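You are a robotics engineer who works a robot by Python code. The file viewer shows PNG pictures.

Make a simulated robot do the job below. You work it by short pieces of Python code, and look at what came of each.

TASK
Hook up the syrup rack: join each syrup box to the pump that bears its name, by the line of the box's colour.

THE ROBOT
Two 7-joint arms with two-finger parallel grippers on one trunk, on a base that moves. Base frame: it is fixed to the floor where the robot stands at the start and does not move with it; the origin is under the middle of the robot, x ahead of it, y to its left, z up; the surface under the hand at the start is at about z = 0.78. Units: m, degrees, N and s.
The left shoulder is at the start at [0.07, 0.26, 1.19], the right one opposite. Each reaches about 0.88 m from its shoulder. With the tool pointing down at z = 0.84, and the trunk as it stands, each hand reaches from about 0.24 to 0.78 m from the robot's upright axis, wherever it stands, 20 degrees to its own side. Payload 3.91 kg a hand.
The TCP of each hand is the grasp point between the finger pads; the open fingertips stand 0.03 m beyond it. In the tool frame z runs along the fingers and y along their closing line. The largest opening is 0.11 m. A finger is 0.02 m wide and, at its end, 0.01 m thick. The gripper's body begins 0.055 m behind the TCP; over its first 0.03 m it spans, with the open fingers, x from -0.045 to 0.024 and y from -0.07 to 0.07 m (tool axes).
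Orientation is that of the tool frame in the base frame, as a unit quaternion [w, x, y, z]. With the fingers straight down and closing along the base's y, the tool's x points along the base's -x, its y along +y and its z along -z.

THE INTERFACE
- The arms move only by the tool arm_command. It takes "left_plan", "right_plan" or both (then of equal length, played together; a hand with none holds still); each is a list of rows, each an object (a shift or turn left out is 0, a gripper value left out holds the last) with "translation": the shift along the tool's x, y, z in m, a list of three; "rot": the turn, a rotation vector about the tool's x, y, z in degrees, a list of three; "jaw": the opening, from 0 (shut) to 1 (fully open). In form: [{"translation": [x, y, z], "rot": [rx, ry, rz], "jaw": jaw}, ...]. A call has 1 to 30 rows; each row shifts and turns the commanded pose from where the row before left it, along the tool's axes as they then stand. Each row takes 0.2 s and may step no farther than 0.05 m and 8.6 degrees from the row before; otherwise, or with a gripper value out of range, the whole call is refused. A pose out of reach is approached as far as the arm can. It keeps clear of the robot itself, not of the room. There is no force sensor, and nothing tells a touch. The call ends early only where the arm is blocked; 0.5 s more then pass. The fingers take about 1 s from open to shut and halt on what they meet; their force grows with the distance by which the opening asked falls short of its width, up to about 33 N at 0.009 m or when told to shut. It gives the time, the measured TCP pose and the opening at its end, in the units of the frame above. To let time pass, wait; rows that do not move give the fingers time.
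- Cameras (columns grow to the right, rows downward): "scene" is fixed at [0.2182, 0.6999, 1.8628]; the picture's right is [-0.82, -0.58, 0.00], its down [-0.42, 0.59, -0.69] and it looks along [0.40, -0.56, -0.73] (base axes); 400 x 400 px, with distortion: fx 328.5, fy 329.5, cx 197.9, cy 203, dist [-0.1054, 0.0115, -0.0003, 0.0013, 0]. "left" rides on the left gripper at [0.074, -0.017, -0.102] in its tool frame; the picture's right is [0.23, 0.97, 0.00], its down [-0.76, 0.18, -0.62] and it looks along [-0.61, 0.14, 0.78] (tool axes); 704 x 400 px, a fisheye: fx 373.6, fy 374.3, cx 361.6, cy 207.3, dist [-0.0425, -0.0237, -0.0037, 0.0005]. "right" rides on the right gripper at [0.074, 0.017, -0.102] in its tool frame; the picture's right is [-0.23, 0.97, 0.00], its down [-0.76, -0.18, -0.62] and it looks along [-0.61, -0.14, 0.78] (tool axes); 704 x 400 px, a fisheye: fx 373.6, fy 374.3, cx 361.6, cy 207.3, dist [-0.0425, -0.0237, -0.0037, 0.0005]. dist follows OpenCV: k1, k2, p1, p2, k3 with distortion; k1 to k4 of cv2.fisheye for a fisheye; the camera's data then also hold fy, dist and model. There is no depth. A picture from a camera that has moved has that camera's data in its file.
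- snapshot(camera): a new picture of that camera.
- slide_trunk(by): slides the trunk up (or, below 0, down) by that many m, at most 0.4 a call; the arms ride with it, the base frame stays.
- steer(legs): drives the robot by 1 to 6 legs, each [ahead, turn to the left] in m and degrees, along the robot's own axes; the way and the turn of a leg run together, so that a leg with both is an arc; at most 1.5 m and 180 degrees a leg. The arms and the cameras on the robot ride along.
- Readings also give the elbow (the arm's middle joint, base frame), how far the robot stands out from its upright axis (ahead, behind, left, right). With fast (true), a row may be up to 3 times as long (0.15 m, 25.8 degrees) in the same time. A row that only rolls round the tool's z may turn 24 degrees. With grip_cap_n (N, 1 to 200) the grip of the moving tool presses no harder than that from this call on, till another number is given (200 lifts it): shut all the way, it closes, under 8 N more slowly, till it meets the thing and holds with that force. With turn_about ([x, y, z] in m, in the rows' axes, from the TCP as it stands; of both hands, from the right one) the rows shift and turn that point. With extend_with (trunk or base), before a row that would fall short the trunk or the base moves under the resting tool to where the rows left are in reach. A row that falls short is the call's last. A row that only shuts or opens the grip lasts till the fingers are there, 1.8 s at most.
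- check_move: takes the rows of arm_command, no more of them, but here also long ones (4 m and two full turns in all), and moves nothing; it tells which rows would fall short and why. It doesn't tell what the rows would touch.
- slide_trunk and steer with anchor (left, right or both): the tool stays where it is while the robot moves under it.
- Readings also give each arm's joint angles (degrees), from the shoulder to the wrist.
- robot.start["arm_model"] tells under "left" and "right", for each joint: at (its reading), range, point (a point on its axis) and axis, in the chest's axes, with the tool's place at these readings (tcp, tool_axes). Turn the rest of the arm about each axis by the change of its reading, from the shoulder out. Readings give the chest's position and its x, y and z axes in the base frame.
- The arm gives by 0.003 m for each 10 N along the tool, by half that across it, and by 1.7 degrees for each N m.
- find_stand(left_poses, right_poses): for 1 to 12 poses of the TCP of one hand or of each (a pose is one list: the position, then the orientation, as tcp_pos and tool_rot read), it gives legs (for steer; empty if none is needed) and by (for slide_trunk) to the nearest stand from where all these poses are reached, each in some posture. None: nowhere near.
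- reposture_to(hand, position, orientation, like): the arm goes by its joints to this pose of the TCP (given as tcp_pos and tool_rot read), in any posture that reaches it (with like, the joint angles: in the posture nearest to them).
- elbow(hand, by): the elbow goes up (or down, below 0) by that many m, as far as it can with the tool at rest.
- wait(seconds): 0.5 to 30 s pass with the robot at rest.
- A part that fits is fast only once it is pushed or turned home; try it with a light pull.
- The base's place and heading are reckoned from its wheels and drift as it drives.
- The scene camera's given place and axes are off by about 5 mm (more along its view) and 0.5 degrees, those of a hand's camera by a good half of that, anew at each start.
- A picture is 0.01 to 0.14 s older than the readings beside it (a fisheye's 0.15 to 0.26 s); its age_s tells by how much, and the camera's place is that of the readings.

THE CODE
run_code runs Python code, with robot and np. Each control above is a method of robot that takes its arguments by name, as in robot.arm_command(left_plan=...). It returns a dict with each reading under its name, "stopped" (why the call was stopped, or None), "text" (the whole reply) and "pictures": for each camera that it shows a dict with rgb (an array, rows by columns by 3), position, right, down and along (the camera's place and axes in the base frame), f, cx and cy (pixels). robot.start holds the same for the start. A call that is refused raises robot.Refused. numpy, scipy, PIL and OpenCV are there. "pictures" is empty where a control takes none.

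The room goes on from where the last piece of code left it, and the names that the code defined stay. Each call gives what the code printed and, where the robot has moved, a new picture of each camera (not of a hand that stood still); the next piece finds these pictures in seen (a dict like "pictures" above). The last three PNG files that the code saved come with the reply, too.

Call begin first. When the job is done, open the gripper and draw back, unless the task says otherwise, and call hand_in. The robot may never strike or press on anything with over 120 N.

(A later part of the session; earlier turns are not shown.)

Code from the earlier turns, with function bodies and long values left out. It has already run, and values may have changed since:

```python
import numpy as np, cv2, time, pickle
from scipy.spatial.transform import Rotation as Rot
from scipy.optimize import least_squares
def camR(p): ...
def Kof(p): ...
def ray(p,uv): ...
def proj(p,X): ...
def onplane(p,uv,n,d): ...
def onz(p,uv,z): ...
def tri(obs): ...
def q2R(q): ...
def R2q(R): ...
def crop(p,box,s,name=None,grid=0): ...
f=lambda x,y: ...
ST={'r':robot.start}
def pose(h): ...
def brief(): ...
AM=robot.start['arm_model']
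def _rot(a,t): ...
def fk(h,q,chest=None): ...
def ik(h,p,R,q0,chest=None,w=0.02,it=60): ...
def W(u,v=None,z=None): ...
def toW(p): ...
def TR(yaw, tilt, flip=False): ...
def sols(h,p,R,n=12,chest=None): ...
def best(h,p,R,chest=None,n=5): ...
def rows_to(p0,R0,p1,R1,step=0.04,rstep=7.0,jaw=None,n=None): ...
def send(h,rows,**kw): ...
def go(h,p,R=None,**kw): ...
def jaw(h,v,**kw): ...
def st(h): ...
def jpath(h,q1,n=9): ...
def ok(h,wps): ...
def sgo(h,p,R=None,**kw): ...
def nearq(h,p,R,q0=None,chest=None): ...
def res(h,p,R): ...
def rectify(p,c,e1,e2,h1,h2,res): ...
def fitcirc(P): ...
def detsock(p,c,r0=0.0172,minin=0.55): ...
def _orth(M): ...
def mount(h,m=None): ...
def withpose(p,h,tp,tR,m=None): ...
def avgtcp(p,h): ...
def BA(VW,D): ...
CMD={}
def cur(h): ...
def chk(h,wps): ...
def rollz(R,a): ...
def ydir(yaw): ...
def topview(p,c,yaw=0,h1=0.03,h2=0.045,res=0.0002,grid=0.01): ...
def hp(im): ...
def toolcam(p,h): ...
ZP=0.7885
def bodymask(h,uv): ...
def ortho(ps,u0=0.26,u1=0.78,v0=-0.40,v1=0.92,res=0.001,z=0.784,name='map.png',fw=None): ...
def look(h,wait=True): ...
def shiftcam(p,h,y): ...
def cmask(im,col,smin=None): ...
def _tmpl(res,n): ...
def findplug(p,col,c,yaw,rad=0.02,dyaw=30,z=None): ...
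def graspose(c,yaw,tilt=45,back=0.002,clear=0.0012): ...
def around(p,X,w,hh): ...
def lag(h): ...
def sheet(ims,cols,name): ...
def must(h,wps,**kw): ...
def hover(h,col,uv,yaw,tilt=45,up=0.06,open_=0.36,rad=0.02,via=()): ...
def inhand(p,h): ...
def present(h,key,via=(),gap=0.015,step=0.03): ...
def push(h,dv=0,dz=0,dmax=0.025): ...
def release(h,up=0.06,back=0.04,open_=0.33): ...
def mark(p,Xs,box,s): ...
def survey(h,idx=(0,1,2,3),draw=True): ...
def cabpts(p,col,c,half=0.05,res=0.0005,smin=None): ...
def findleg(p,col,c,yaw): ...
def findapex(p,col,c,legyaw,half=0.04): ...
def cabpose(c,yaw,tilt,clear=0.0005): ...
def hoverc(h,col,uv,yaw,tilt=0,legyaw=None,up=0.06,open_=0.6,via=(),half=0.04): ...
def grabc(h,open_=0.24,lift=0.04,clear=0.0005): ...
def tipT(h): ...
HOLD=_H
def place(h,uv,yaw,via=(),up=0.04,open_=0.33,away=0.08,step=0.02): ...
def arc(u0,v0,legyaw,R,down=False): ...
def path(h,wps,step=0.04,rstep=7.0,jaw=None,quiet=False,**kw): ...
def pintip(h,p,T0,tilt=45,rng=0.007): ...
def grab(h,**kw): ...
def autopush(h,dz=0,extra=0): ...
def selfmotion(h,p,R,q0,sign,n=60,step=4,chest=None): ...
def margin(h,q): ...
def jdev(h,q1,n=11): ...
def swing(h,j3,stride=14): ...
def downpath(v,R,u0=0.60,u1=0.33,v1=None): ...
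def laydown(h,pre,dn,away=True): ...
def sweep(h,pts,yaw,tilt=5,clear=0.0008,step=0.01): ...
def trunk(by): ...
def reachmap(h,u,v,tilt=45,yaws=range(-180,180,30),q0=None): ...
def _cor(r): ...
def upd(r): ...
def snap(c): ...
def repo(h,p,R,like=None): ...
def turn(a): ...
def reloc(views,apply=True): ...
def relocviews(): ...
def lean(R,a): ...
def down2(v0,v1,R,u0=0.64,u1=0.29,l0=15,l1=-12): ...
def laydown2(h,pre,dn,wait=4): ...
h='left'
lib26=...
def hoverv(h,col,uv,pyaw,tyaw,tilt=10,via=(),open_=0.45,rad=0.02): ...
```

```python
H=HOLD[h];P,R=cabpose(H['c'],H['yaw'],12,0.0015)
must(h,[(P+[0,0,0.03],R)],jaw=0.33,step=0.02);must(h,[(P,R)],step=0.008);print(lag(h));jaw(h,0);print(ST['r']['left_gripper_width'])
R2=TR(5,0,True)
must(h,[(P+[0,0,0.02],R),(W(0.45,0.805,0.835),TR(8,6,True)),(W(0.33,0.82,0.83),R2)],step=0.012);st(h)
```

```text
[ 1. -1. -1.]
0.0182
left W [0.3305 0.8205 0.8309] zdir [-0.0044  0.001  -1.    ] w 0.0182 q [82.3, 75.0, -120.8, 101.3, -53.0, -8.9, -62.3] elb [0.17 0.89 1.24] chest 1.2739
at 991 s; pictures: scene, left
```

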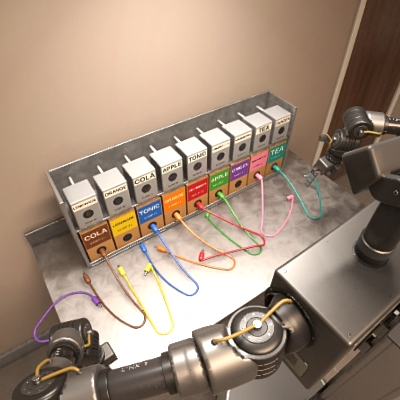

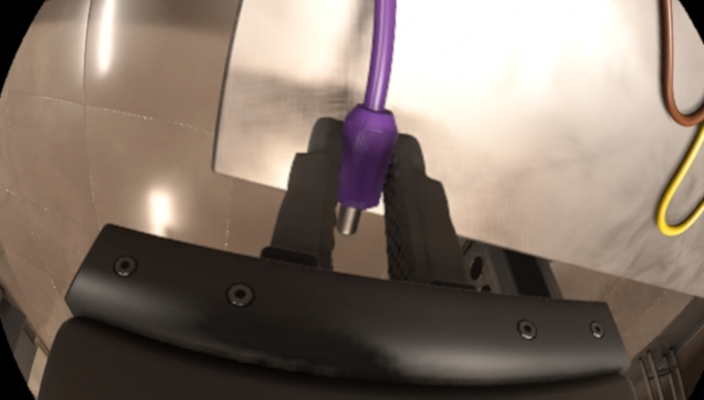

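```python
trunk(0.12);st(h);st('right')
def LR(yaw,a): return lean(TR(yaw,0,True),a)
w1=[(W(0.33,0.80,1.05),LR(5,-10)),(W(0.32,0.81,1.34),LR(5,-15))]
w2=[(W(0.31,0.62,1.28),LR(-20,-25)),(W(0.31,0.44,1.14),LR(-50,-25)),(W(0.31,0.30,0.98),LR(-90,-15)),(W(0.33,0.21,0.86),LR(-140,-5))]
print(ok(h,w1),ok(h,w1+w2))
```

```text
left W [0.3319 0.82   0.832 ] zdir [-0.0087  0.002  -1.    ] w 0.0182 q [66.2, 63.2, -124.8, 84.7, -33.7, -6.0, -64.3] elb [0.22 0.86 1.3 ] chest 1.3882
right W [ 0.4408 -0.1583  1.0487] zdir [ 0.2563  0.002  -0.9666] w 0.1097 q [95.2, 68.8, -115.9, 117.8, -59.9, -18.8, -44.2] elb [ 0.23 -0.33  1.39] chest 1.3882
CHK left hand would fall short: row 8, 9, 10, 11 (row 8: joint 3, 5 at its end (1 is at the shoulder); short by 0.034 m and 1.0 degrees; another posture of the arm reaches the last pose; with extend_with the robot looks for a place fr
CHK left hand would fall short: row 3, 4, 5 (row 3: joint 3, 5 at its end (1 is at the shoulder); short by 0.034 m and 1.0 degrees; another posture of the arm reaches the last pose; with extend_with the robot looks for a place from wh
False False
at 994 s; pictures: scene
```

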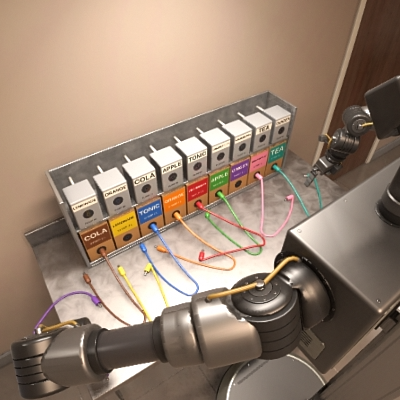

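```python
lib27 = r'''
def freeori(h,pts,q0=None,wdown=0.6):
    q=np.array(ST['r'][h+'_joint angles'] if q0 is None else q0,float);rg=np.array(AM[h]['range']);mid=rg.mean(1);half=(rg[:,1]-rg[:,0])/2;out=[]
    for p in pts:
        qp=q.copy();Rp=fk(h,q)[1]
        def f(x):
            pp,R,_,_=fk(h,x);return np.r_[(pp-p)*100,((x-mid)/half)**4*1.5,wdown*R[:2,2],(x-qp)/400,0.4*Rot.from_matrix(Rp.T@R).as_rotvec()[2]]
        q=least_squares(f,np.clip(q,rg[:,0]+1,rg[:,1]-1),bounds=(rg[:,0],rg[:,1]),x_scale=20).x;R=fk(h,q)[1];out.append((p,R));print(toW(p),q.round(),toW(R[:,2]).round(2))
    return out
'''
open('lib27.py','w').write(lib27); exec(lib27)
w=freeori(h,[W(0.33,0.81,1.05),W(0.33,0.82,1.22),W(0.33,0.82,1.36),W(0.34,0.66,1.32),W(0.34,0.50,1.20),W(0.32,0.34,1.04),W(0.33,0.22,0.88)])
print(ok(h,w[:3]),ok(h,w))
```

```text
[0.33 0.81 1.05] [ 43.  95. -69. 112. -45.   7. -68.] [ 0.27 -0.29 -0.92]
[0.33 0.82 1.22] [ 18. 113. -32. 112. -47.  34. -60.] [ 0.24 -0.4  -0.89]
[0.33 0.82 1.36] [ 36. 118. -30. 108. -50.  50. -56.] [ 0.42 -0.51 -0.75]
[0.34 0.66 1.32] [ -2. 111.   6. 119. -45.  57. -40.] [-0.05 -0.72 -0.69]
[0.34 0.5  1.2 ] [ -9.  23. -29. 111.  29.  68. -30.] [ 0.22 -0.23  0.95]
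[0.32 0.34 1.04] [ -2.  19. -58.  86.  33.  67. -46.] [ 0.42 -0.48  0.77]
[0.33 0.22 0.88] [  9.  12. -71.  63.  12.  50. -62.] [ 0.39 -0.87  0.29]
True True
at 994 s; pictures: scene
```

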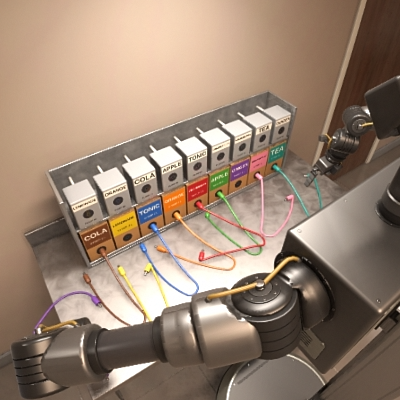

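```python
w1=[(W(0.33,0.81,1.05),TR(-30,15,True)),(W(0.33,0.82,1.33),TR(-55,38,True))]
w2=[(W(0.33,0.62,1.27),TR(-70,45,True)),(W(0.32,0.42,1.12),TR(-80,42,True)),(W(0.315,0.28,0.98),TR(-95,28,True))]
print(ok(h,w1),ok(h,w1+w2))
if ok(h,w1): path(h,w1,step=0.015,rstep=4);st(h)
```

```text
CHK left hand would fall short: row 19, 20, 21, 22, 26 (row 19: joint 4 at its end (1 is at the shoulder); short by 0.044 m and 2.0 degrees; another posture of the arm reaches the last pose; with extend_with the robot looks for a plac
True False
left W [0.3268 0.8184 1.3301] zdir [ 0.3575 -0.4999 -0.7888] w 0.0184 q [61.2, 100.9, -34.5, 105.9, -84.6, 39.1, -127.6] elb [0.01 0.91 1.44] chest 1.3944
at 1002 s; pictures: scene, left
```

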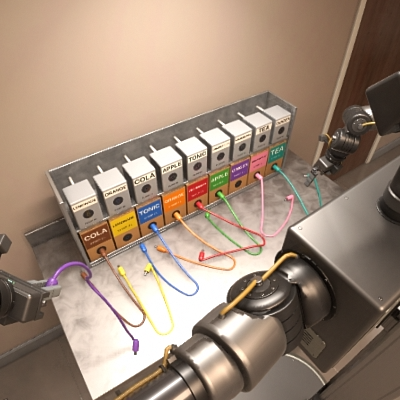

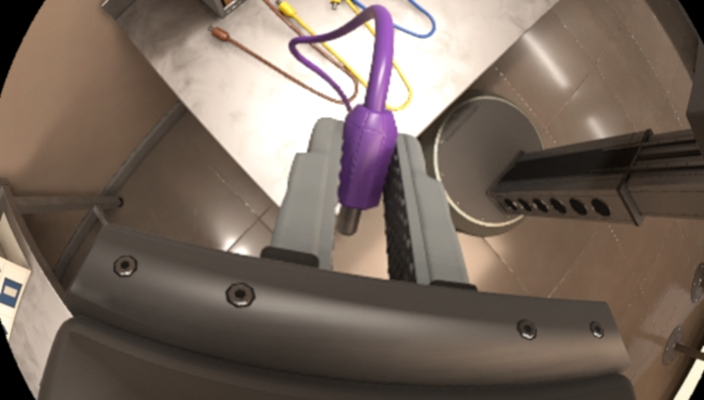

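```python
s1=look('scene');crop(s1,(30,240,200,400),5,'s.png',20)
print(toW(onz(s1,(135.5,354),0.785)[0]))
for u in(0.34,0.38,0.42):
  for tl in(42,30):
    w2=[(W(u,0.74,1.20),TR(-60,tl,True)),(W(u,0.58,1.12),TR(-70,tl,True)),(W(u-0.01,0.42,1.04),TR(-80,tl,True)),(W(0.32,0.28,0.94),TR(-95,25,True))]
    print(u,tl,chk(h,w2)['text'][:120])
```

```text
[0.3446 0.7084 0.785 ]
0.34 42 every row is in reach
0.34 30 every row is in reach
0.38 42 every row is in reach
0.38 30 every row is in reach
0.42 42 every row is in reach
0.42 30 every row is in reach
at 1007 s; pictures: scene, s.png
```

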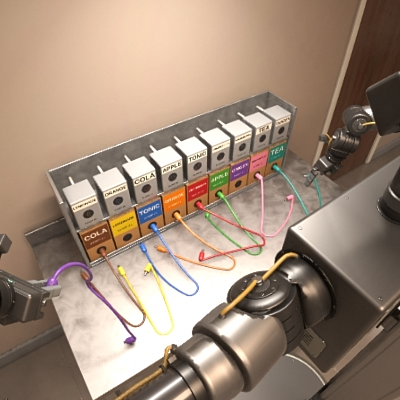

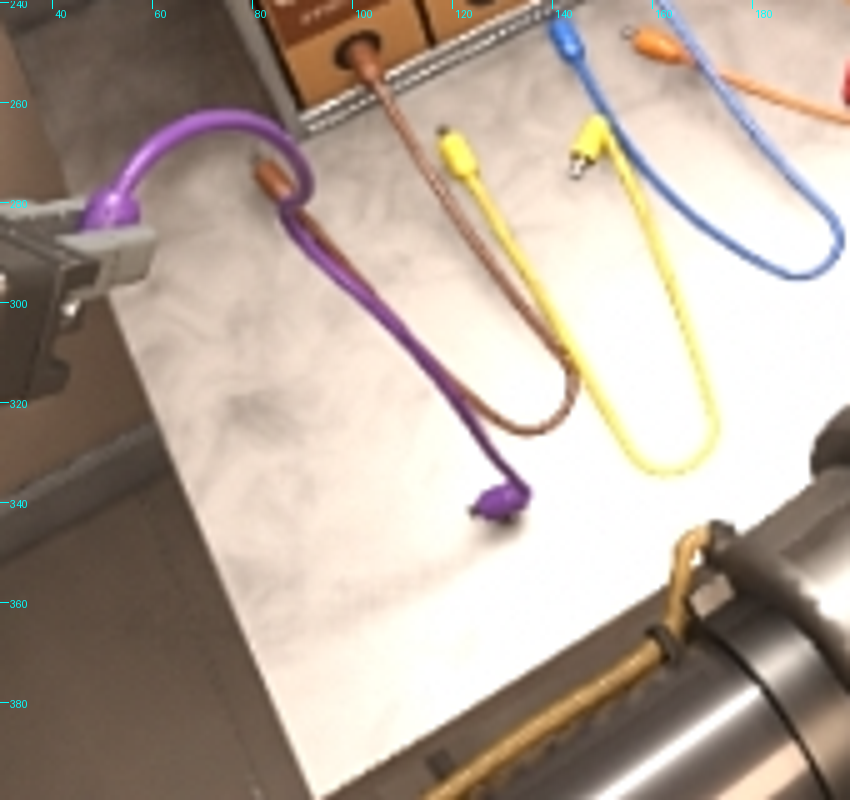

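```python
w2=[(W(0.34,0.66,1.24),TR(-65,40,True)),(W(0.33,0.53,1.14),TR(-75,38,True)),(W(0.32,0.40,1.04),TR(-85,32,True)),(W(0.315,0.27,0.93),TR(-100,22,True))]
if not ok(h,w2): w2[0]=(W(0.35,0.72,1.21),TR(-60,38,True));w2[1]=(W(0.34,0.57,1.12),TR(-70,35,True))
must(h,w2,step=0.015,rstep=4);st(h)
s1=look('scene');crop(s1,(100,210,280,390),5,'s.png',20)
```

```text
left W [0.3155 0.2709 0.9293] zdir [-0.0581 -0.3651 -0.9292] w 0.0183 q [51.7, 14.6, -86.4, 108.0, -70.1, -32.0, -112.1] elb [0.34 0.6  1.16] chest 1.3916
at 1018 s; pictures: scene, left, s.png
```

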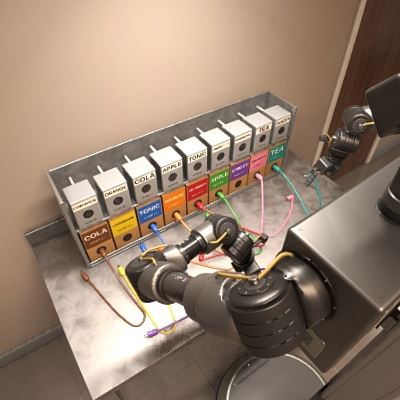

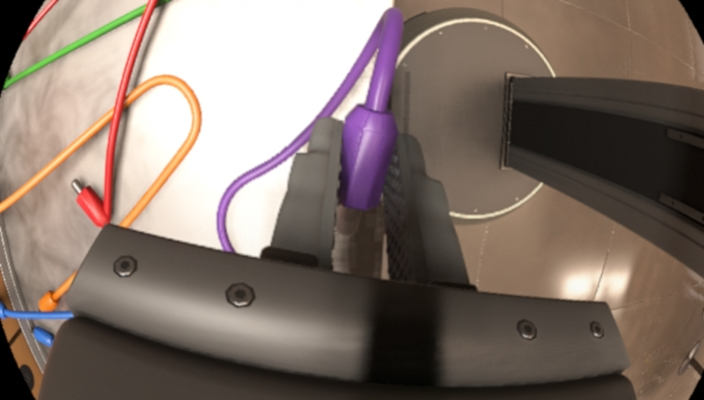

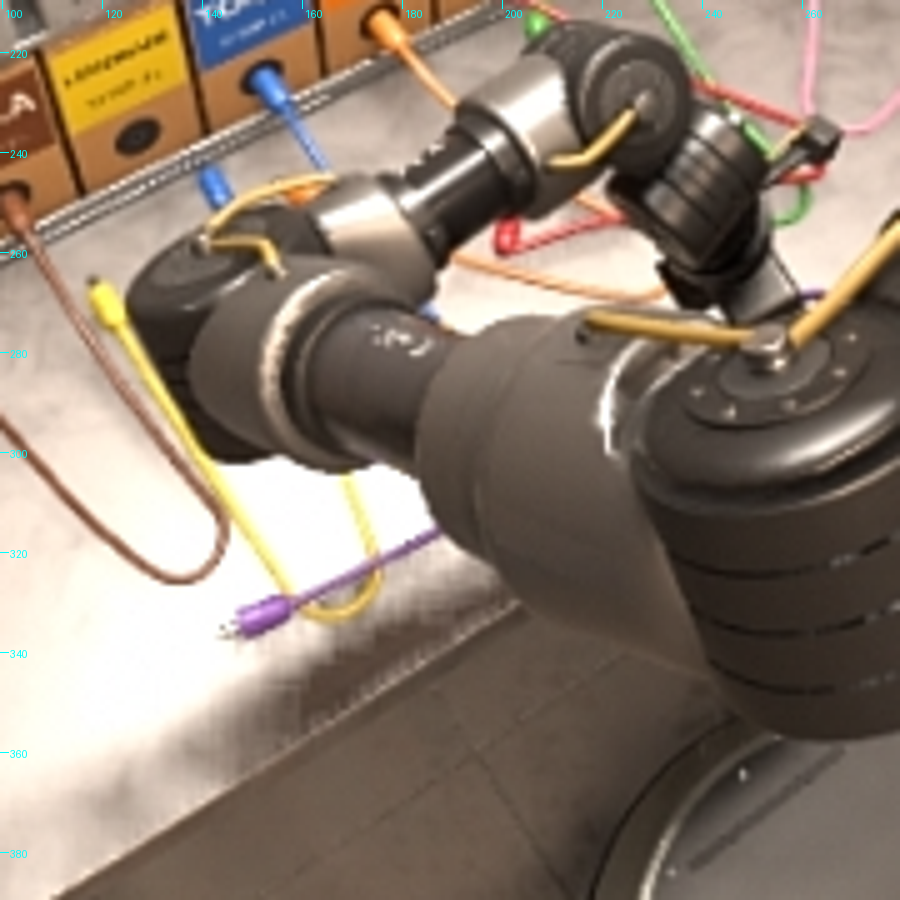

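```python
wps=[(W(0.33,0.25,0.91),TR(-45,10,True)),(W(0.34,0.23,0.88),TR(20,0,True)),(W(0.345,0.21,0.85),TR(85,0,True)),(W(0.345,0.20,0.8125),TR(85,0,True))]
must(h,wps,step=0.012,rstep=6);st(h);jaw(h,0.36);go(h,W(0.35,0.22,0.90),TR(85,0,True),step=0.02)
must(h,[(W(0.45,0.45,1.0),TR(20,10,True))],jaw=1.0);trunk(-0.12)
survey('left',(2,3,0,1),False);survey('right',(1,0,3,2))
```

```text
left W [0.345  0.2001 0.8137] zdir [ 0.0088 -0.0015 -1.    ] w 0.0182 q [51.6, -13.2, -103.5, 61.2, -67.2, -31.0, 66.5] elb [0.33 0.42 1.16] chest 1.3935
OFF right [ 0.0039 -0.0018  0.0009] 0.2 deg |
at 1049 s; pictures: scene, left, map.png
```

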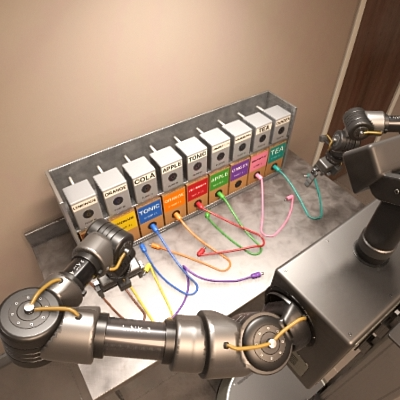

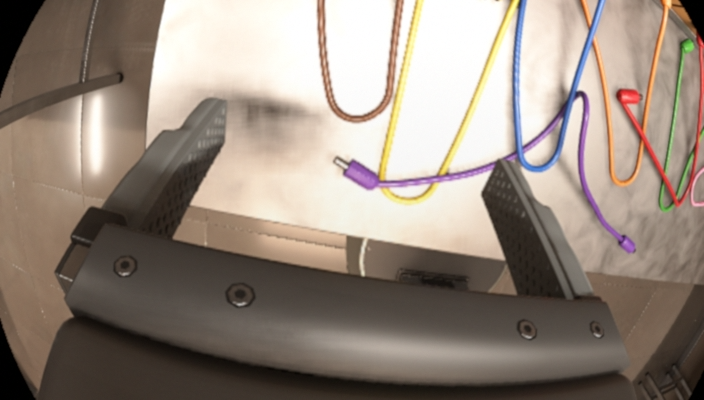

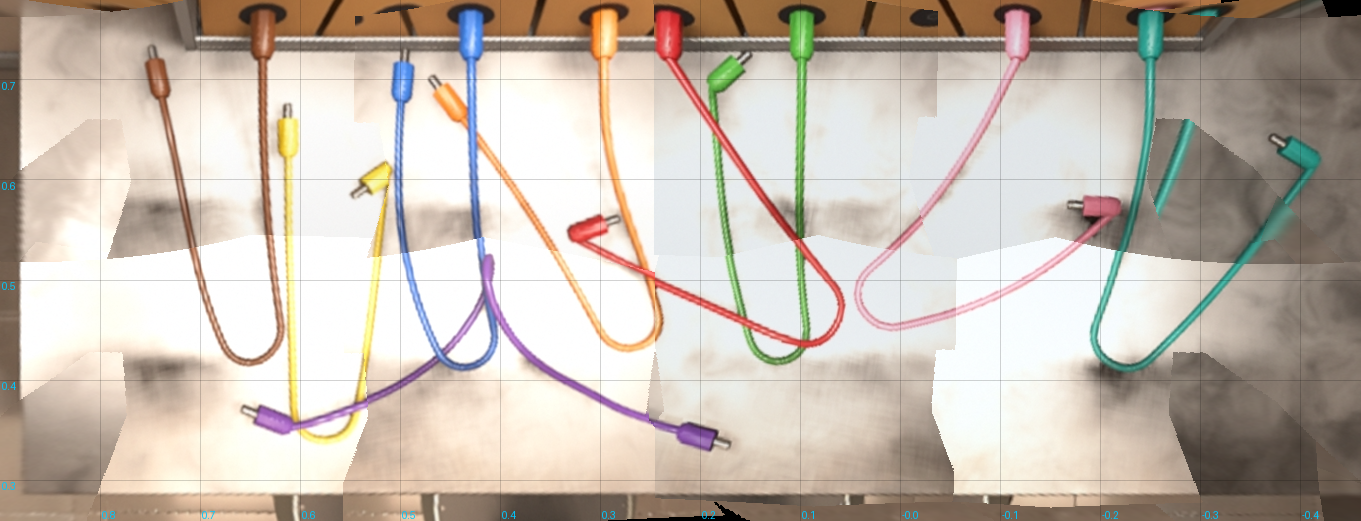

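```python
h='left'
must(h,[(W(0.46,0.44,0.93),TR(-20,25,True))]);a=look(h)
must(h,[(W(0.46,0.46,0.90),TR(-80,50,True))]);b=look(h)
sheet([topview(a,W(0.46,0.43,0.787),0,0.085,0.085,0.00025,0),crop(b,(200,0,500,290),2.3)],2,'l.png')
```

```text
at 1054 s; pictures: scene, left, l.png
```

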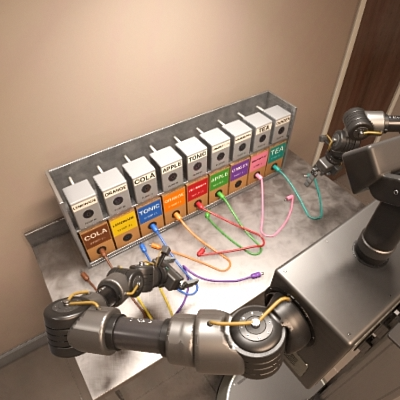

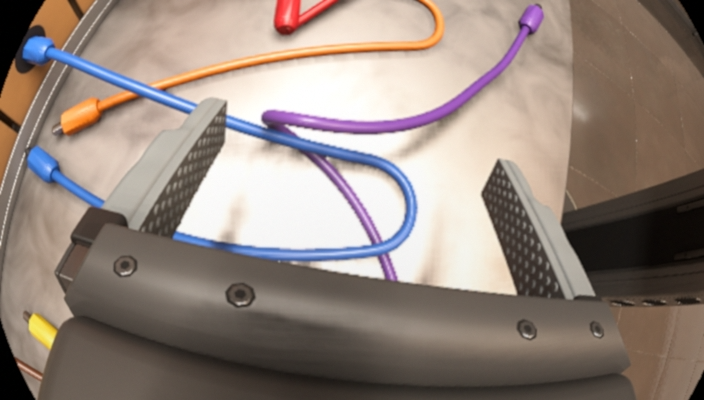

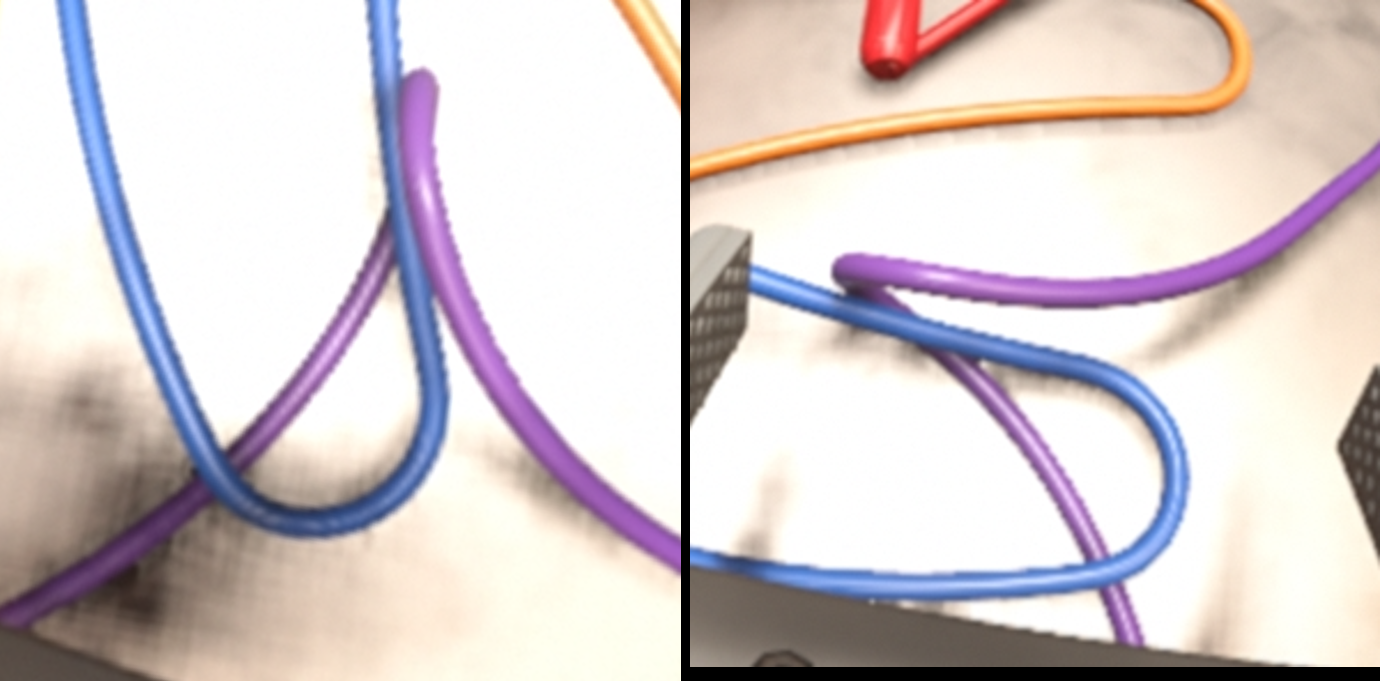

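```python
must('left',[(W(0.52,0.58,1.04),TR(-20,30,True))])
h='right'
hoverv(h,'purple',(0.343,0.199),-103,-103,0,via=[(W(0.42,0.08,0.98),TR(-45,8,True))]);st(h)
```

```text
plug [0.3483 0.2041 0.7885] -106.1 0.89
right W [0.3382 0.1785 0.8808] zdir [ 0.  0. -1.] w 0.0497 q [86.8, 9.0, -117.6, 122.6, -67.5, -17.4, 125.1] elb [ 0.44 -0.01  1.24] chest 1.2733
at 1062 s; pictures: scene, right, left, hov.png
```

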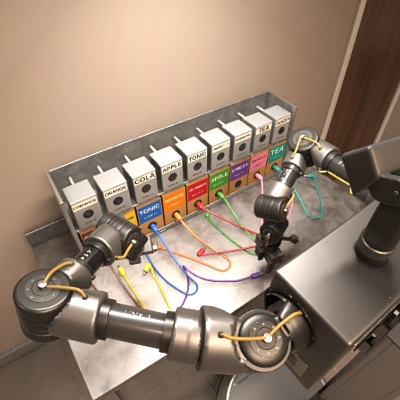

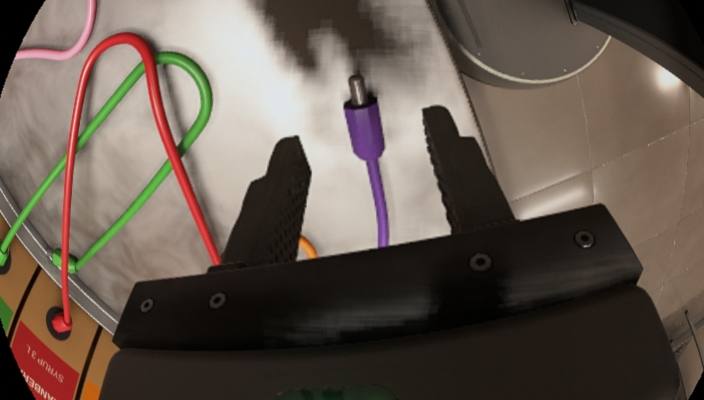

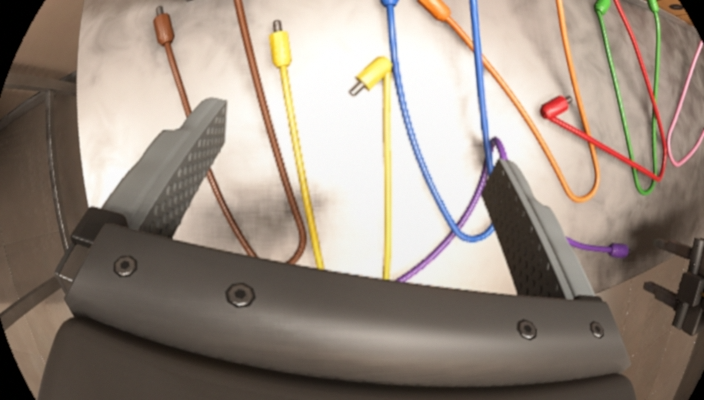

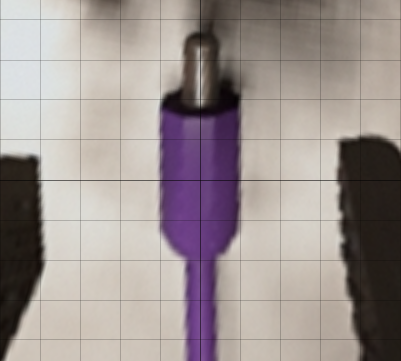

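```python
H=HOLD[h];P,R=cabpose(H['c']+0.002*ydir(H['pyaw']),H['yaw'],0,0.0015)
must(h,[(P+[0,0,0.03],R)],jaw=0.33,step=0.02);must(h,[(P,R)],step=0.008);print(lag(h));jaw(h,0);print(ST['r']['right_gripper_width'])
must(h,[(P+[0,0,0.015],R),(W(0.30,0.10,0.83),TR(-100,0,True)),(W(0.305,-0.05,0.83),TR(-90,0,True))],step=0.012);st(h)
a=look('left')
must(h,[(W(0.32,-0.17,0.83),TR(-85,0,True)),(W(0.34,-0.27,0.825),TR(-75,0,True))],step=0.012);st(h)
b=look('left');sheet([crop(x,(200,0,704,290),1.4) for x in(a,b)],2,'l.png')
```

```text
[-1.3 -0.7  0.7]
0.018
right W [ 0.3032 -0.0502  0.8315] zdir [ 0.0017 -0.0011 -1.    ] w 0.018 q [79.2, 51.3, -123.8, 129.1, -58.9, -30.9, 72.3] elb [ 0.31 -0.26  1.21] chest 1.2719
right W [ 0.3398 -0.2696  0.8245] zdir [-0.0009  0.0027 -1.    ] w 0.018 q [83.0, 76.6, -123.1, 101.8, -50.9, -9.1, 8.7] elb [ 0.18 -0.35  1.24] chest 1.2714
at 1078 s; pictures: scene, right, l.png
```

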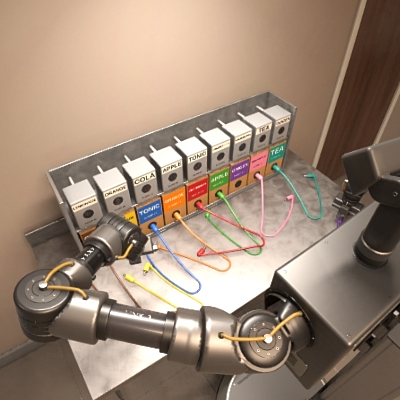

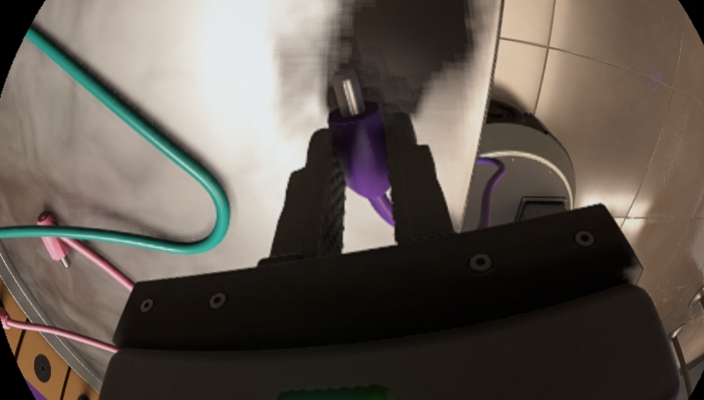

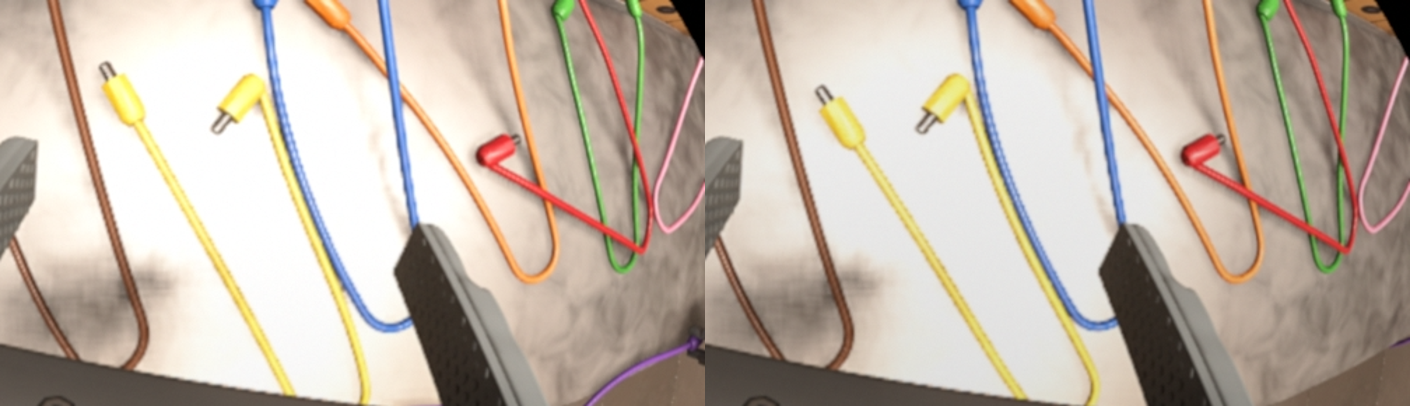

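```python
must('left',[(W(0.52,0.62,1.04),TR(0,30,True))])
upd(robot.slide_trunk(by=0.14));CMD.clear();st(h)
for w in([(W(0.24,-0.36,1.05),TR(-75,10,True)),(W(0.24,-0.42,1.25),TR(-65,35,True)),(W(0.26,-0.44,1.42),TR(-55,60,True))],
         [(W(0.25,-0.40,1.05),TR(-60,10,True)),(W(0.25,-0.50,1.25),TR(-55,40,True)),(W(0.26,-0.52,1.42),TR(-50,65,True))],
         [(W(0.25,-0.34,1.05),TR(-30,10,True)),(W(0.26,-0.36,1.25),TR(10,40,True)),(W(0.27,-0.36,1.42),TR(30,60,True))]):
    print(chk(h,w)['text'][:160])
```

```text
right W [ 0.3409 -0.271   0.9635] zdir [ 0.  0. -1.] w 0.018 q [80.6, 76.8, -120.4, 101.6, -51.3, -9.5, 8.4] elb [ 0.18 -0.35  1.38] chest 1.4136
every row is in reach
every row is in reach
every row is in reach
at 1087 s; pictures: scene, right, left
```

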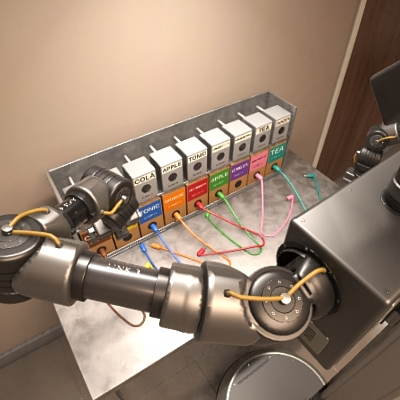

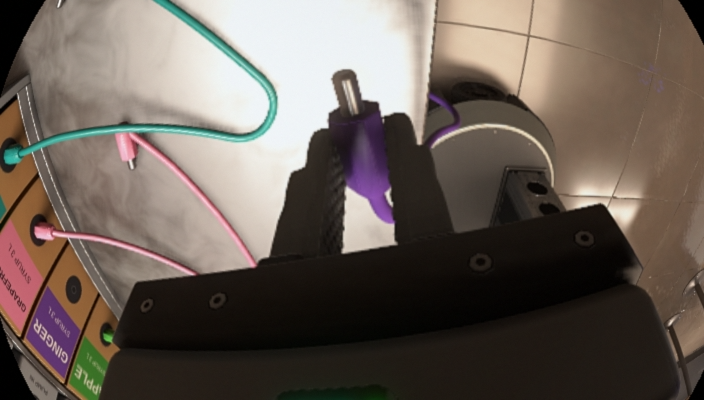

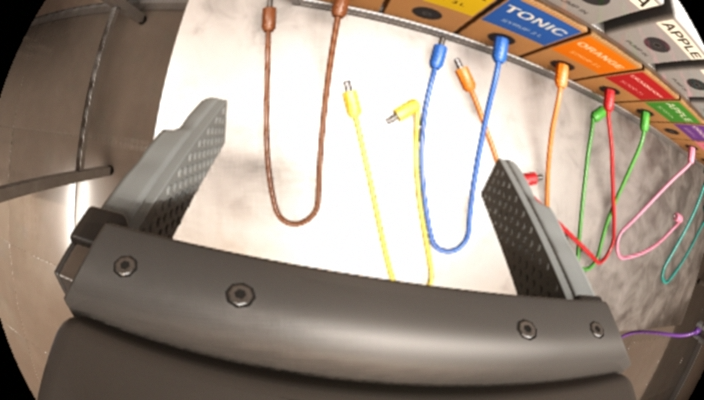

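```python
must(h,[(W(0.23,-0.33,1.02),TR(-35,5,True))],step=0.012,rstep=4)
must(h,[(W(0.25,-0.36,1.25),TR(10,40,True)),(W(0.27,-0.36,1.44),TR(30,62,True))],step=0.012,rstep=4);st(h)
must('left',[(W(0.50,0.45,1.10),TR(-100,80,True))]);upd(robot.wait(seconds=3))
```

```text
right W [ 0.2695 -0.3581  1.441 ] zdir [ 0.7653  0.4423 -0.4675] w 0.018 q [86.6, 121.4, -53.6, 99.7, -67.8, 48.7, -113.0] elb [-0.11 -0.32  1.44] chest 1.4166
at 1112 s; pictures: scene, right, left
```

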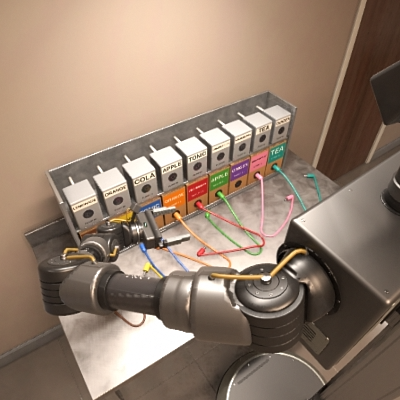

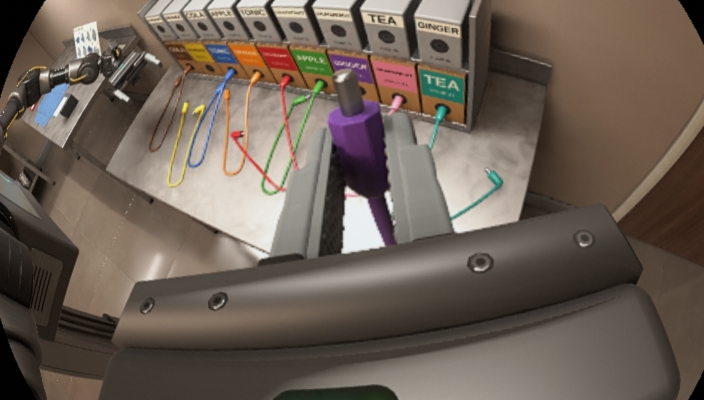

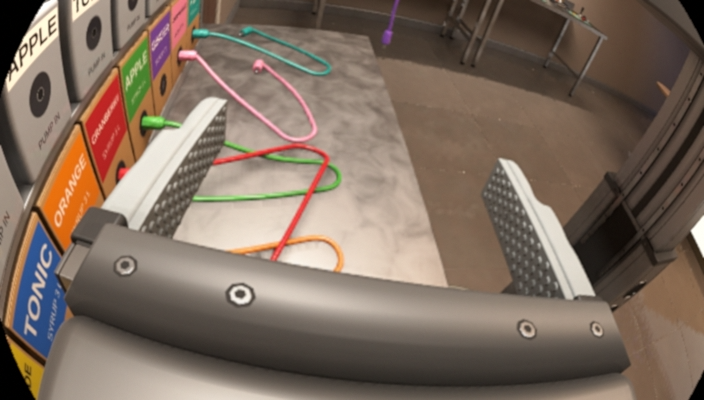

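```python
q=look('left');print(toW(onplane(q,(386,45),W(0,1,0),-0.37)[0]))
must('left',[(W(0.52,0.62,1.12),TR(-70,70,True))])
w1=[(W(0.42,-0.22,1.46),TR(50,62,True)),(W(0.46,0.05,1.46),TR(70,62,True)),(W(0.43,0.29,1.44),TR(85,62,True))]
print(chk(h,w1)['text'][:200])
w2=[(W(0.42,0.24,1.36),TR(85,60,True)),(W(0.41,0.12,1.27),TR(80,52,True)),(W(0.40,0.03,1.15),TR(70,42,True)),(W(0.47,0.0,1.03),TR(40,25,True)),(W(0.57,0.01,0.90),TR(15,8,True)),(W(0.615,0.02,0.83),TR(5,0,True))]
print(chk(h,w1+w2)['text'][:200])
```

```text
[ 0.2549 -0.37    0.8024]
every row is in reach
every row is in reach
at 1114 s; pictures: scene, left
```

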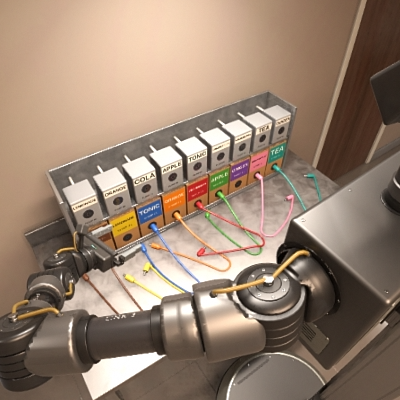

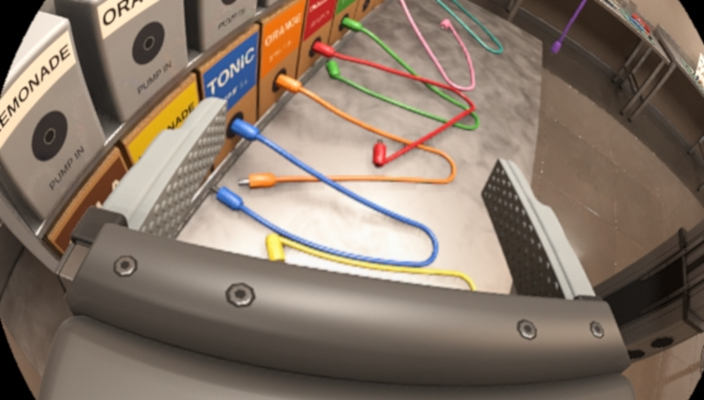

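```python
must(h,[(W(0.28,-0.36,1.495),TR(30,62,True))],step=0.012)
must(h,[(W(0.42,-0.22,1.495),TR(50,62,True)),(W(0.45,0.05,1.495),TR(70,62,True)),(W(0.40,0.30,1.48),TR(88,62,True))],step=0.012,rstep=4);st(h)
upd(robot.wait(seconds=5));q=look('left');s1=look('scene',False)
sheet([crop(q,(330,20,600,230),2.5,None,20),crop(s1,(170,180,300,310),4,None,20)],2,'l.png')
```

```text
right W [0.3976 0.3014 1.4786] zdir [ 0.0276  0.8822 -0.47  ] w 0.018 q [-50.6, 146.7, 75.8, 123.3, -13.8, 12.8, -60.8] elb [ 0.32 -0.16  1.62] chest 1.4127
at 1139 s; pictures: scene, right, l.png
```

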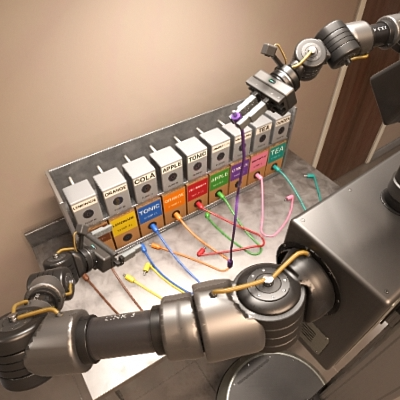

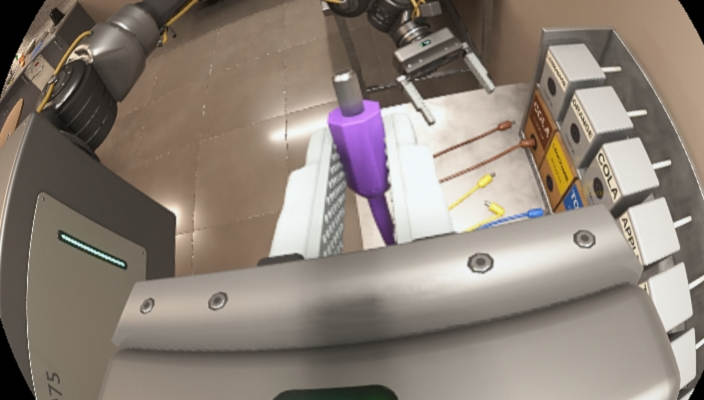

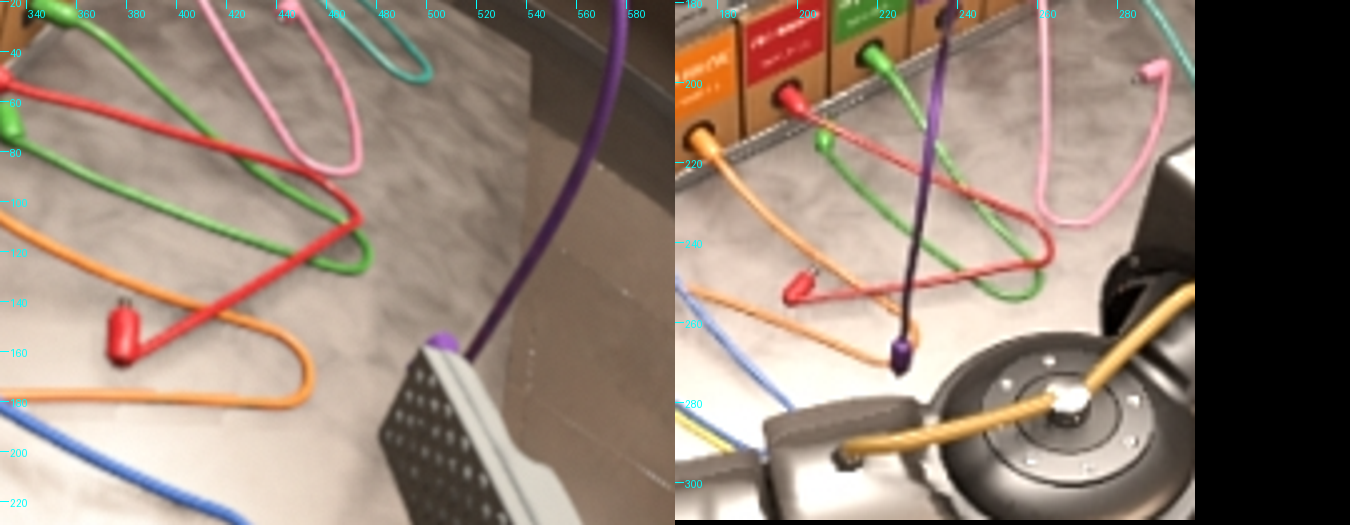

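```python
print(toW(tri([(q,(508,163)),(s1,(226,268))])[0]))
w2=[(W(0.40,0.24,1.39),TR(85,60,True)),(W(0.40,0.13,1.30),TR(80,52,True)),(W(0.405,0.02,1.19),TR(70,42,True)),(W(0.42,-0.04,1.09),TR(55,32,True)),(W(0.49,-0.02,1.0),TR(35,22,True)),(W(0.575,0.01,0.90),TR(15,8,True)),(W(0.615,0.02,0.83),TR(5,0,True))]
print(chk(h,w2)['text'][:300]);print(chk(h,w2[:4])['text'][:300])
```

```text
[0.3908 0.327  0.9108]
right hand would fall short: row 15, 16, 17, 18, 19, 20, 21, 22 (row 15: joint 1, 2 at its end (1 is at the shoulder); short by 0.021 m and 4.0 degrees; another posture of the arm reaches the last pose; with extend_with the robot looks for a place from which the rows are in reach)
every row is in reach
at 1140 s; pictures: scene
```

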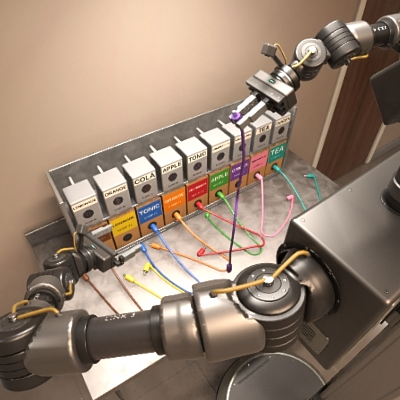

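```python
w2=[(W(0.40,0.24,1.39),TR(85,60,True)),(W(0.40,0.13,1.30),TR(80,52,True)),(W(0.40,0.01,1.19),TR(65,42,True)),(W(0.39,-0.10,1.06),TR(35,30,True)),(W(0.375,-0.19,0.93),TR(0,15,True)),(W(0.36,-0.24,0.83),TR(-40,0,True)),(W(0.36,-0.24,0.812),TR(-40,0,True))]
print(chk(h,w2)['text'][:300])
for pos,R in w2:
    print(toW(pos),[ (x[0].round(),round(x[1])) for x in sols(h,pos,R,8)])
```

```text
right hand would fall short: row 17, 18, 19, 20, 21, 22, 23, 24, 25, 26, 27 (row 17: joint 1 at its end (1 is at the shoulder); short by 0.008 m and 2.0 degrees; another posture of the arm reaches the last pose; with extend_with the robot looks for a place from which the rows are in reach)
[0.4  0.24 1.39] [(array([ 92.,  41., -64., 133., -49.,   6., -71.]), 11), (array([-47., 142.,  53., 133.,  -2.,   6., -71.]), 5)]
[0.4  0.13 1.3 ] [(array([-43., 132.,  32., 137.,  -4.,   7., -86.]), 7), (array([ 83.,  59., -65., 138., -53.,   8., -83.]), 6), (array([136.,  -6., 146., 138.,  79.,  10., -92.]), 1)]
[0.4  0.01 1.19] [(array([-44., 121.,  14., 136.,  -9.,  -2., -98.]), 8), (array([ 80.,  76., -84., 137., -47.,  -1., -95.]), 7), (array([ 57.,  73., -55., 137., -57.,  -1., -95.]), 7), (array([ 122.,    8.,  139.,  137.,   72.,    0., -102.]), 7)]
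[ 0.39 -0.1   1.06] [(array([ 16.,  76., -34., 129., -52., -23., -93.]), 15)]
[ 0.375 -0.19   0.93 ] [(array([ 34.,  73., -72., 109., -44., -31., -70.]), 35), (array([ 13.,  68., -41., 108., -54., -34., -75.]), 30), (array([ 74.,   0., 123., 106.,  67., -38., -17.]), 17), (array([  9.,  -9.,  52., 110.,  -6., -99., 134.]), 14)]
[ 0.36 -0.24  0.83] [(array([ 29.,  61., -66.,  78., -53., -19., -44.]), 31), (array([ 14.,  55., -35.,  76., -64., -29., -54.]), 20), (array([ 12.,   7.,  31.,  76.,  64., -89., 125.]), 20), (array([ 55.,   2., 107.,  76.,  65., -30.,  55.]), 19)]
[ 0.36  -0.24   0.812] [(array([ 33.,  59., -75.,  75., -48., -16., -43.]), 36), (array([ 16.,  54., -40.,  72., -60., -27., -56.]), 24), (array([ 51.,   1., 104.,  71.,  64., -32.,  61.]), 20), (array([   6.,   17.,   41.,   71.,  -66.,  -81., -116.]), 18)]
at 1140 s; pictures: scene
```

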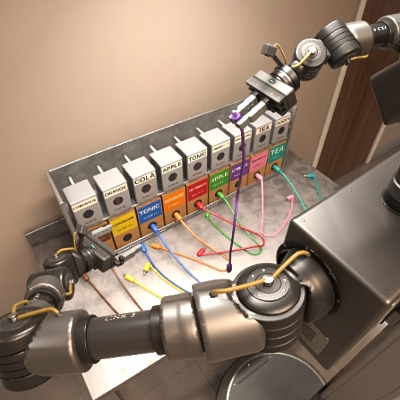

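```python
must(h,w2[:3],step=0.015,rstep=4);st(h)
p,R=cur(h);q0=np.array(ST['r']['right_joint angles'])
for qg in([57,73,-55,137,-57,-1,-95],[30,75,-30,137,-60,-1,-95],[5,80,-10,137,-60,-1,-95]):
    q1,e,m,_=ik(h,p,R,qg,w=0.0);print(q1.round(),e,m,jdev(h,q1));jpath(h,q1,5)
```

```text
right W [0.3998 0.0094 1.1892] zdir [ 0.2769  0.6081 -0.744 ] w 0.018 q [-50.6, 113.2, 30.0, 136.3, -21.9, -1.6, -96.5] elb [ 0.21 -0.33  1.5 ] chest 1.4124
[ 57.  73. -55. 137. -57.  -1. -95.] 2.6230897012478404e-16 7.198526738005711 0.09109095799130638
    [0.4  0.01 1.19] elb [ 0.21 -0.33  1.5 ] wr [ 0.35 -0.11  1.33]
    [ 0.4  -0.06  1.2 ] elb [ 0.13 -0.35  1.48] wr [ 0.32 -0.16  1.35]
    [ 0.39 -0.08  1.19] elb [ 0.1  -0.37  1.43] wr [ 0.31 -0.18  1.33]
    [ 0.39 -0.04  1.18] elb [ 0.12 -0.36  1.37] wr [ 0.32 -0.15  1.32]
    [0.4  0.01 1.19] elb [ 0.19 -0.34  1.35] wr [ 0.35 -0.11  1.33]
[ 40.  67. -30. 137. -69.  -0. -94.] 3.348563820847004e-16 6.95839830060649 0.08905211190540578
    [0.4  0.01 1.19] elb [ 0.21 -0.33  1.5 ] wr [ 0.35 -0.11  1.33]
    [ 0.4  -0.06  1.2 ] elb [ 0.13 -0.36  1.47] wr [ 0.32 -0.16  1.35]
    [ 0.39 -0.08  1.19] elb [ 0.1  -0.37  1.41] wr [ 0.31 -0.17  1.34]
    [ 0.39 -0.05  1.18] elb [ 0.12 -0.36  1.34] wr [ 0.32 -0.15  1.32]
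    [0.4  0.01 1.19] elb [ 0.19 -0.33  1.31] wr [ 0.35 -0.11  1.33]
[ 35.  62. -19. 137. -78.   1. -94.] 2.9842844926134554e-16 6.154368711670969 0.09070702817497164
    [0.4  0.01 1.19] elb [ 0.21 -0.33  1.5 ] wr [ 0.35 -0.11  1.33]
    [ 0.4  -0.06  1.2 ] elb [ 0.13 -0.36  1.47] wr [ 0.32 -0.16  1.35]
    [ 0.39 -0.08  1.19] elb [ 0.1  -0.37  1.39] wr [ 0.31 -0.18  1.34]
    [ 0.39 -0.05  1.18] elb [ 0.12 -0.35  1.32] wr [ 0.32 -0.15  1.32]
    [0.4  0.01 1.19] elb [ 0.2  -0.31  1.27] wr [ 0.35 -0.11  1.33]
at 1147 s; pictures: scene, right
```

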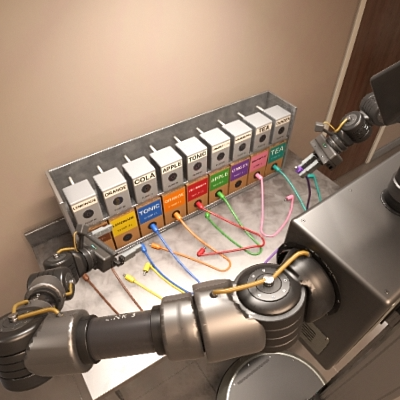

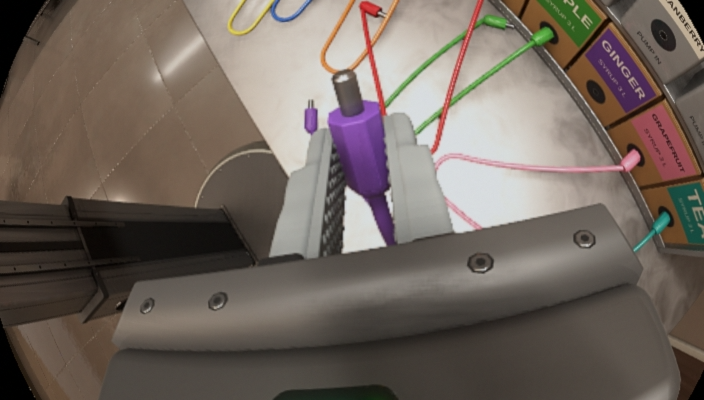

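```python
repo(h,p,R,[57,73,-55,137,-57,-1,-95]);st(h)
must('left',[(W(0.44,0.45,1.12),TR(-85,55,True))]);q=look('left');ortho([q],u0=0.2,u1=0.75,v0=-0.3,v1=0.5,res=0.001);
```

```text
right W [0.3999 0.0092 1.1892] zdir [ 0.2822  0.6058 -0.7439] w 0.018 q [55.0, 72.9, -52.9, 136.6, -57.7, -1.1, -94.9] elb [ 0.19 -0.34  1.35] chest 1.4149
at 1154 s; pictures: scene, left, map.png
```

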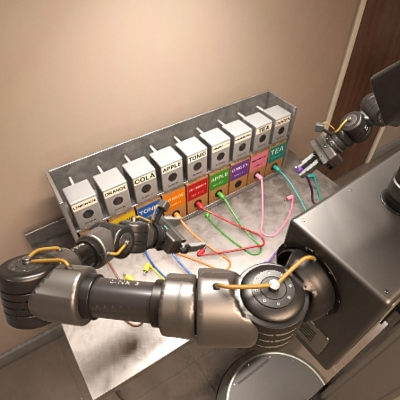

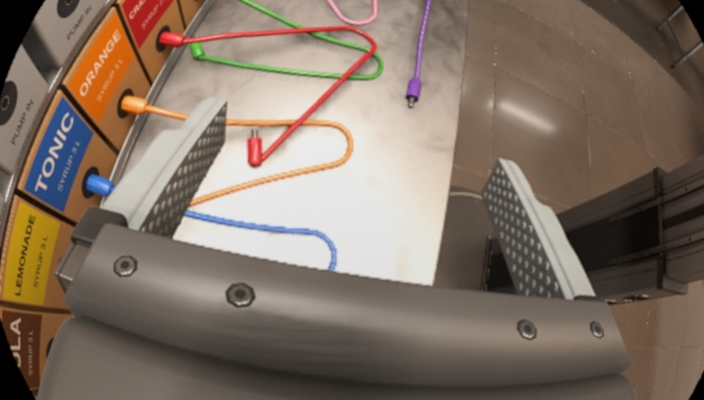

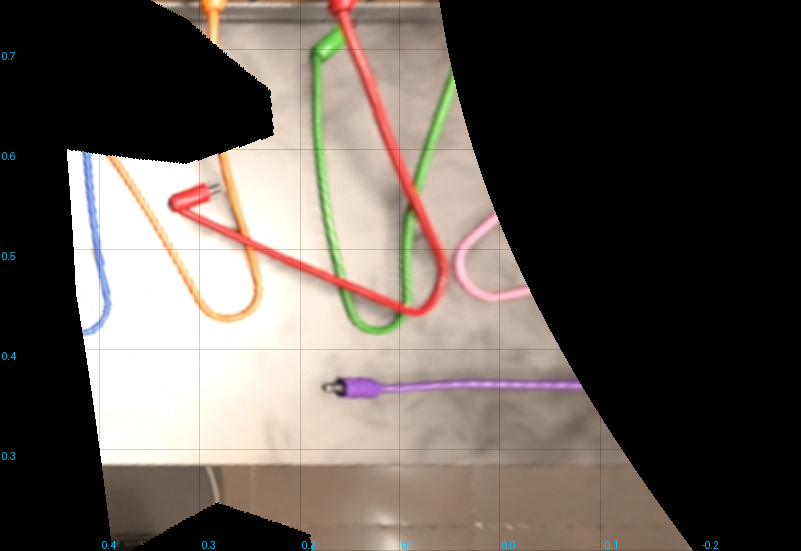

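```python
w=[(W(0.41,-0.13,1.10),TR(35,30,True)),(W(0.41,-0.27,0.97),TR(0,18,True)),(W(0.40,-0.35,0.86),TR(-35,5,True))]
must(h,w,step=0.015,rstep=4);trunk(-0.14)
must(h,[(W(0.395,-0.37,0.83),TR(-45,0,True)),(W(0.395,-0.37,0.812),TR(-45,0,True))],step=0.01);st(h)
must('left',[(W(0.42,0.28,1.08),TR(-88,68,True))])
```

```text
right W [ 0.3954 -0.368   0.8128] zdir [-0.0012 -0.0059 -1.    ] w 0.018 q [43.7, 70.4, -64.0, 67.9, -67.7, -6.6, -51.2] elb [ 0.18 -0.33  1.17] chest 1.2717
at 1169 s; pictures: scene, right, left
```

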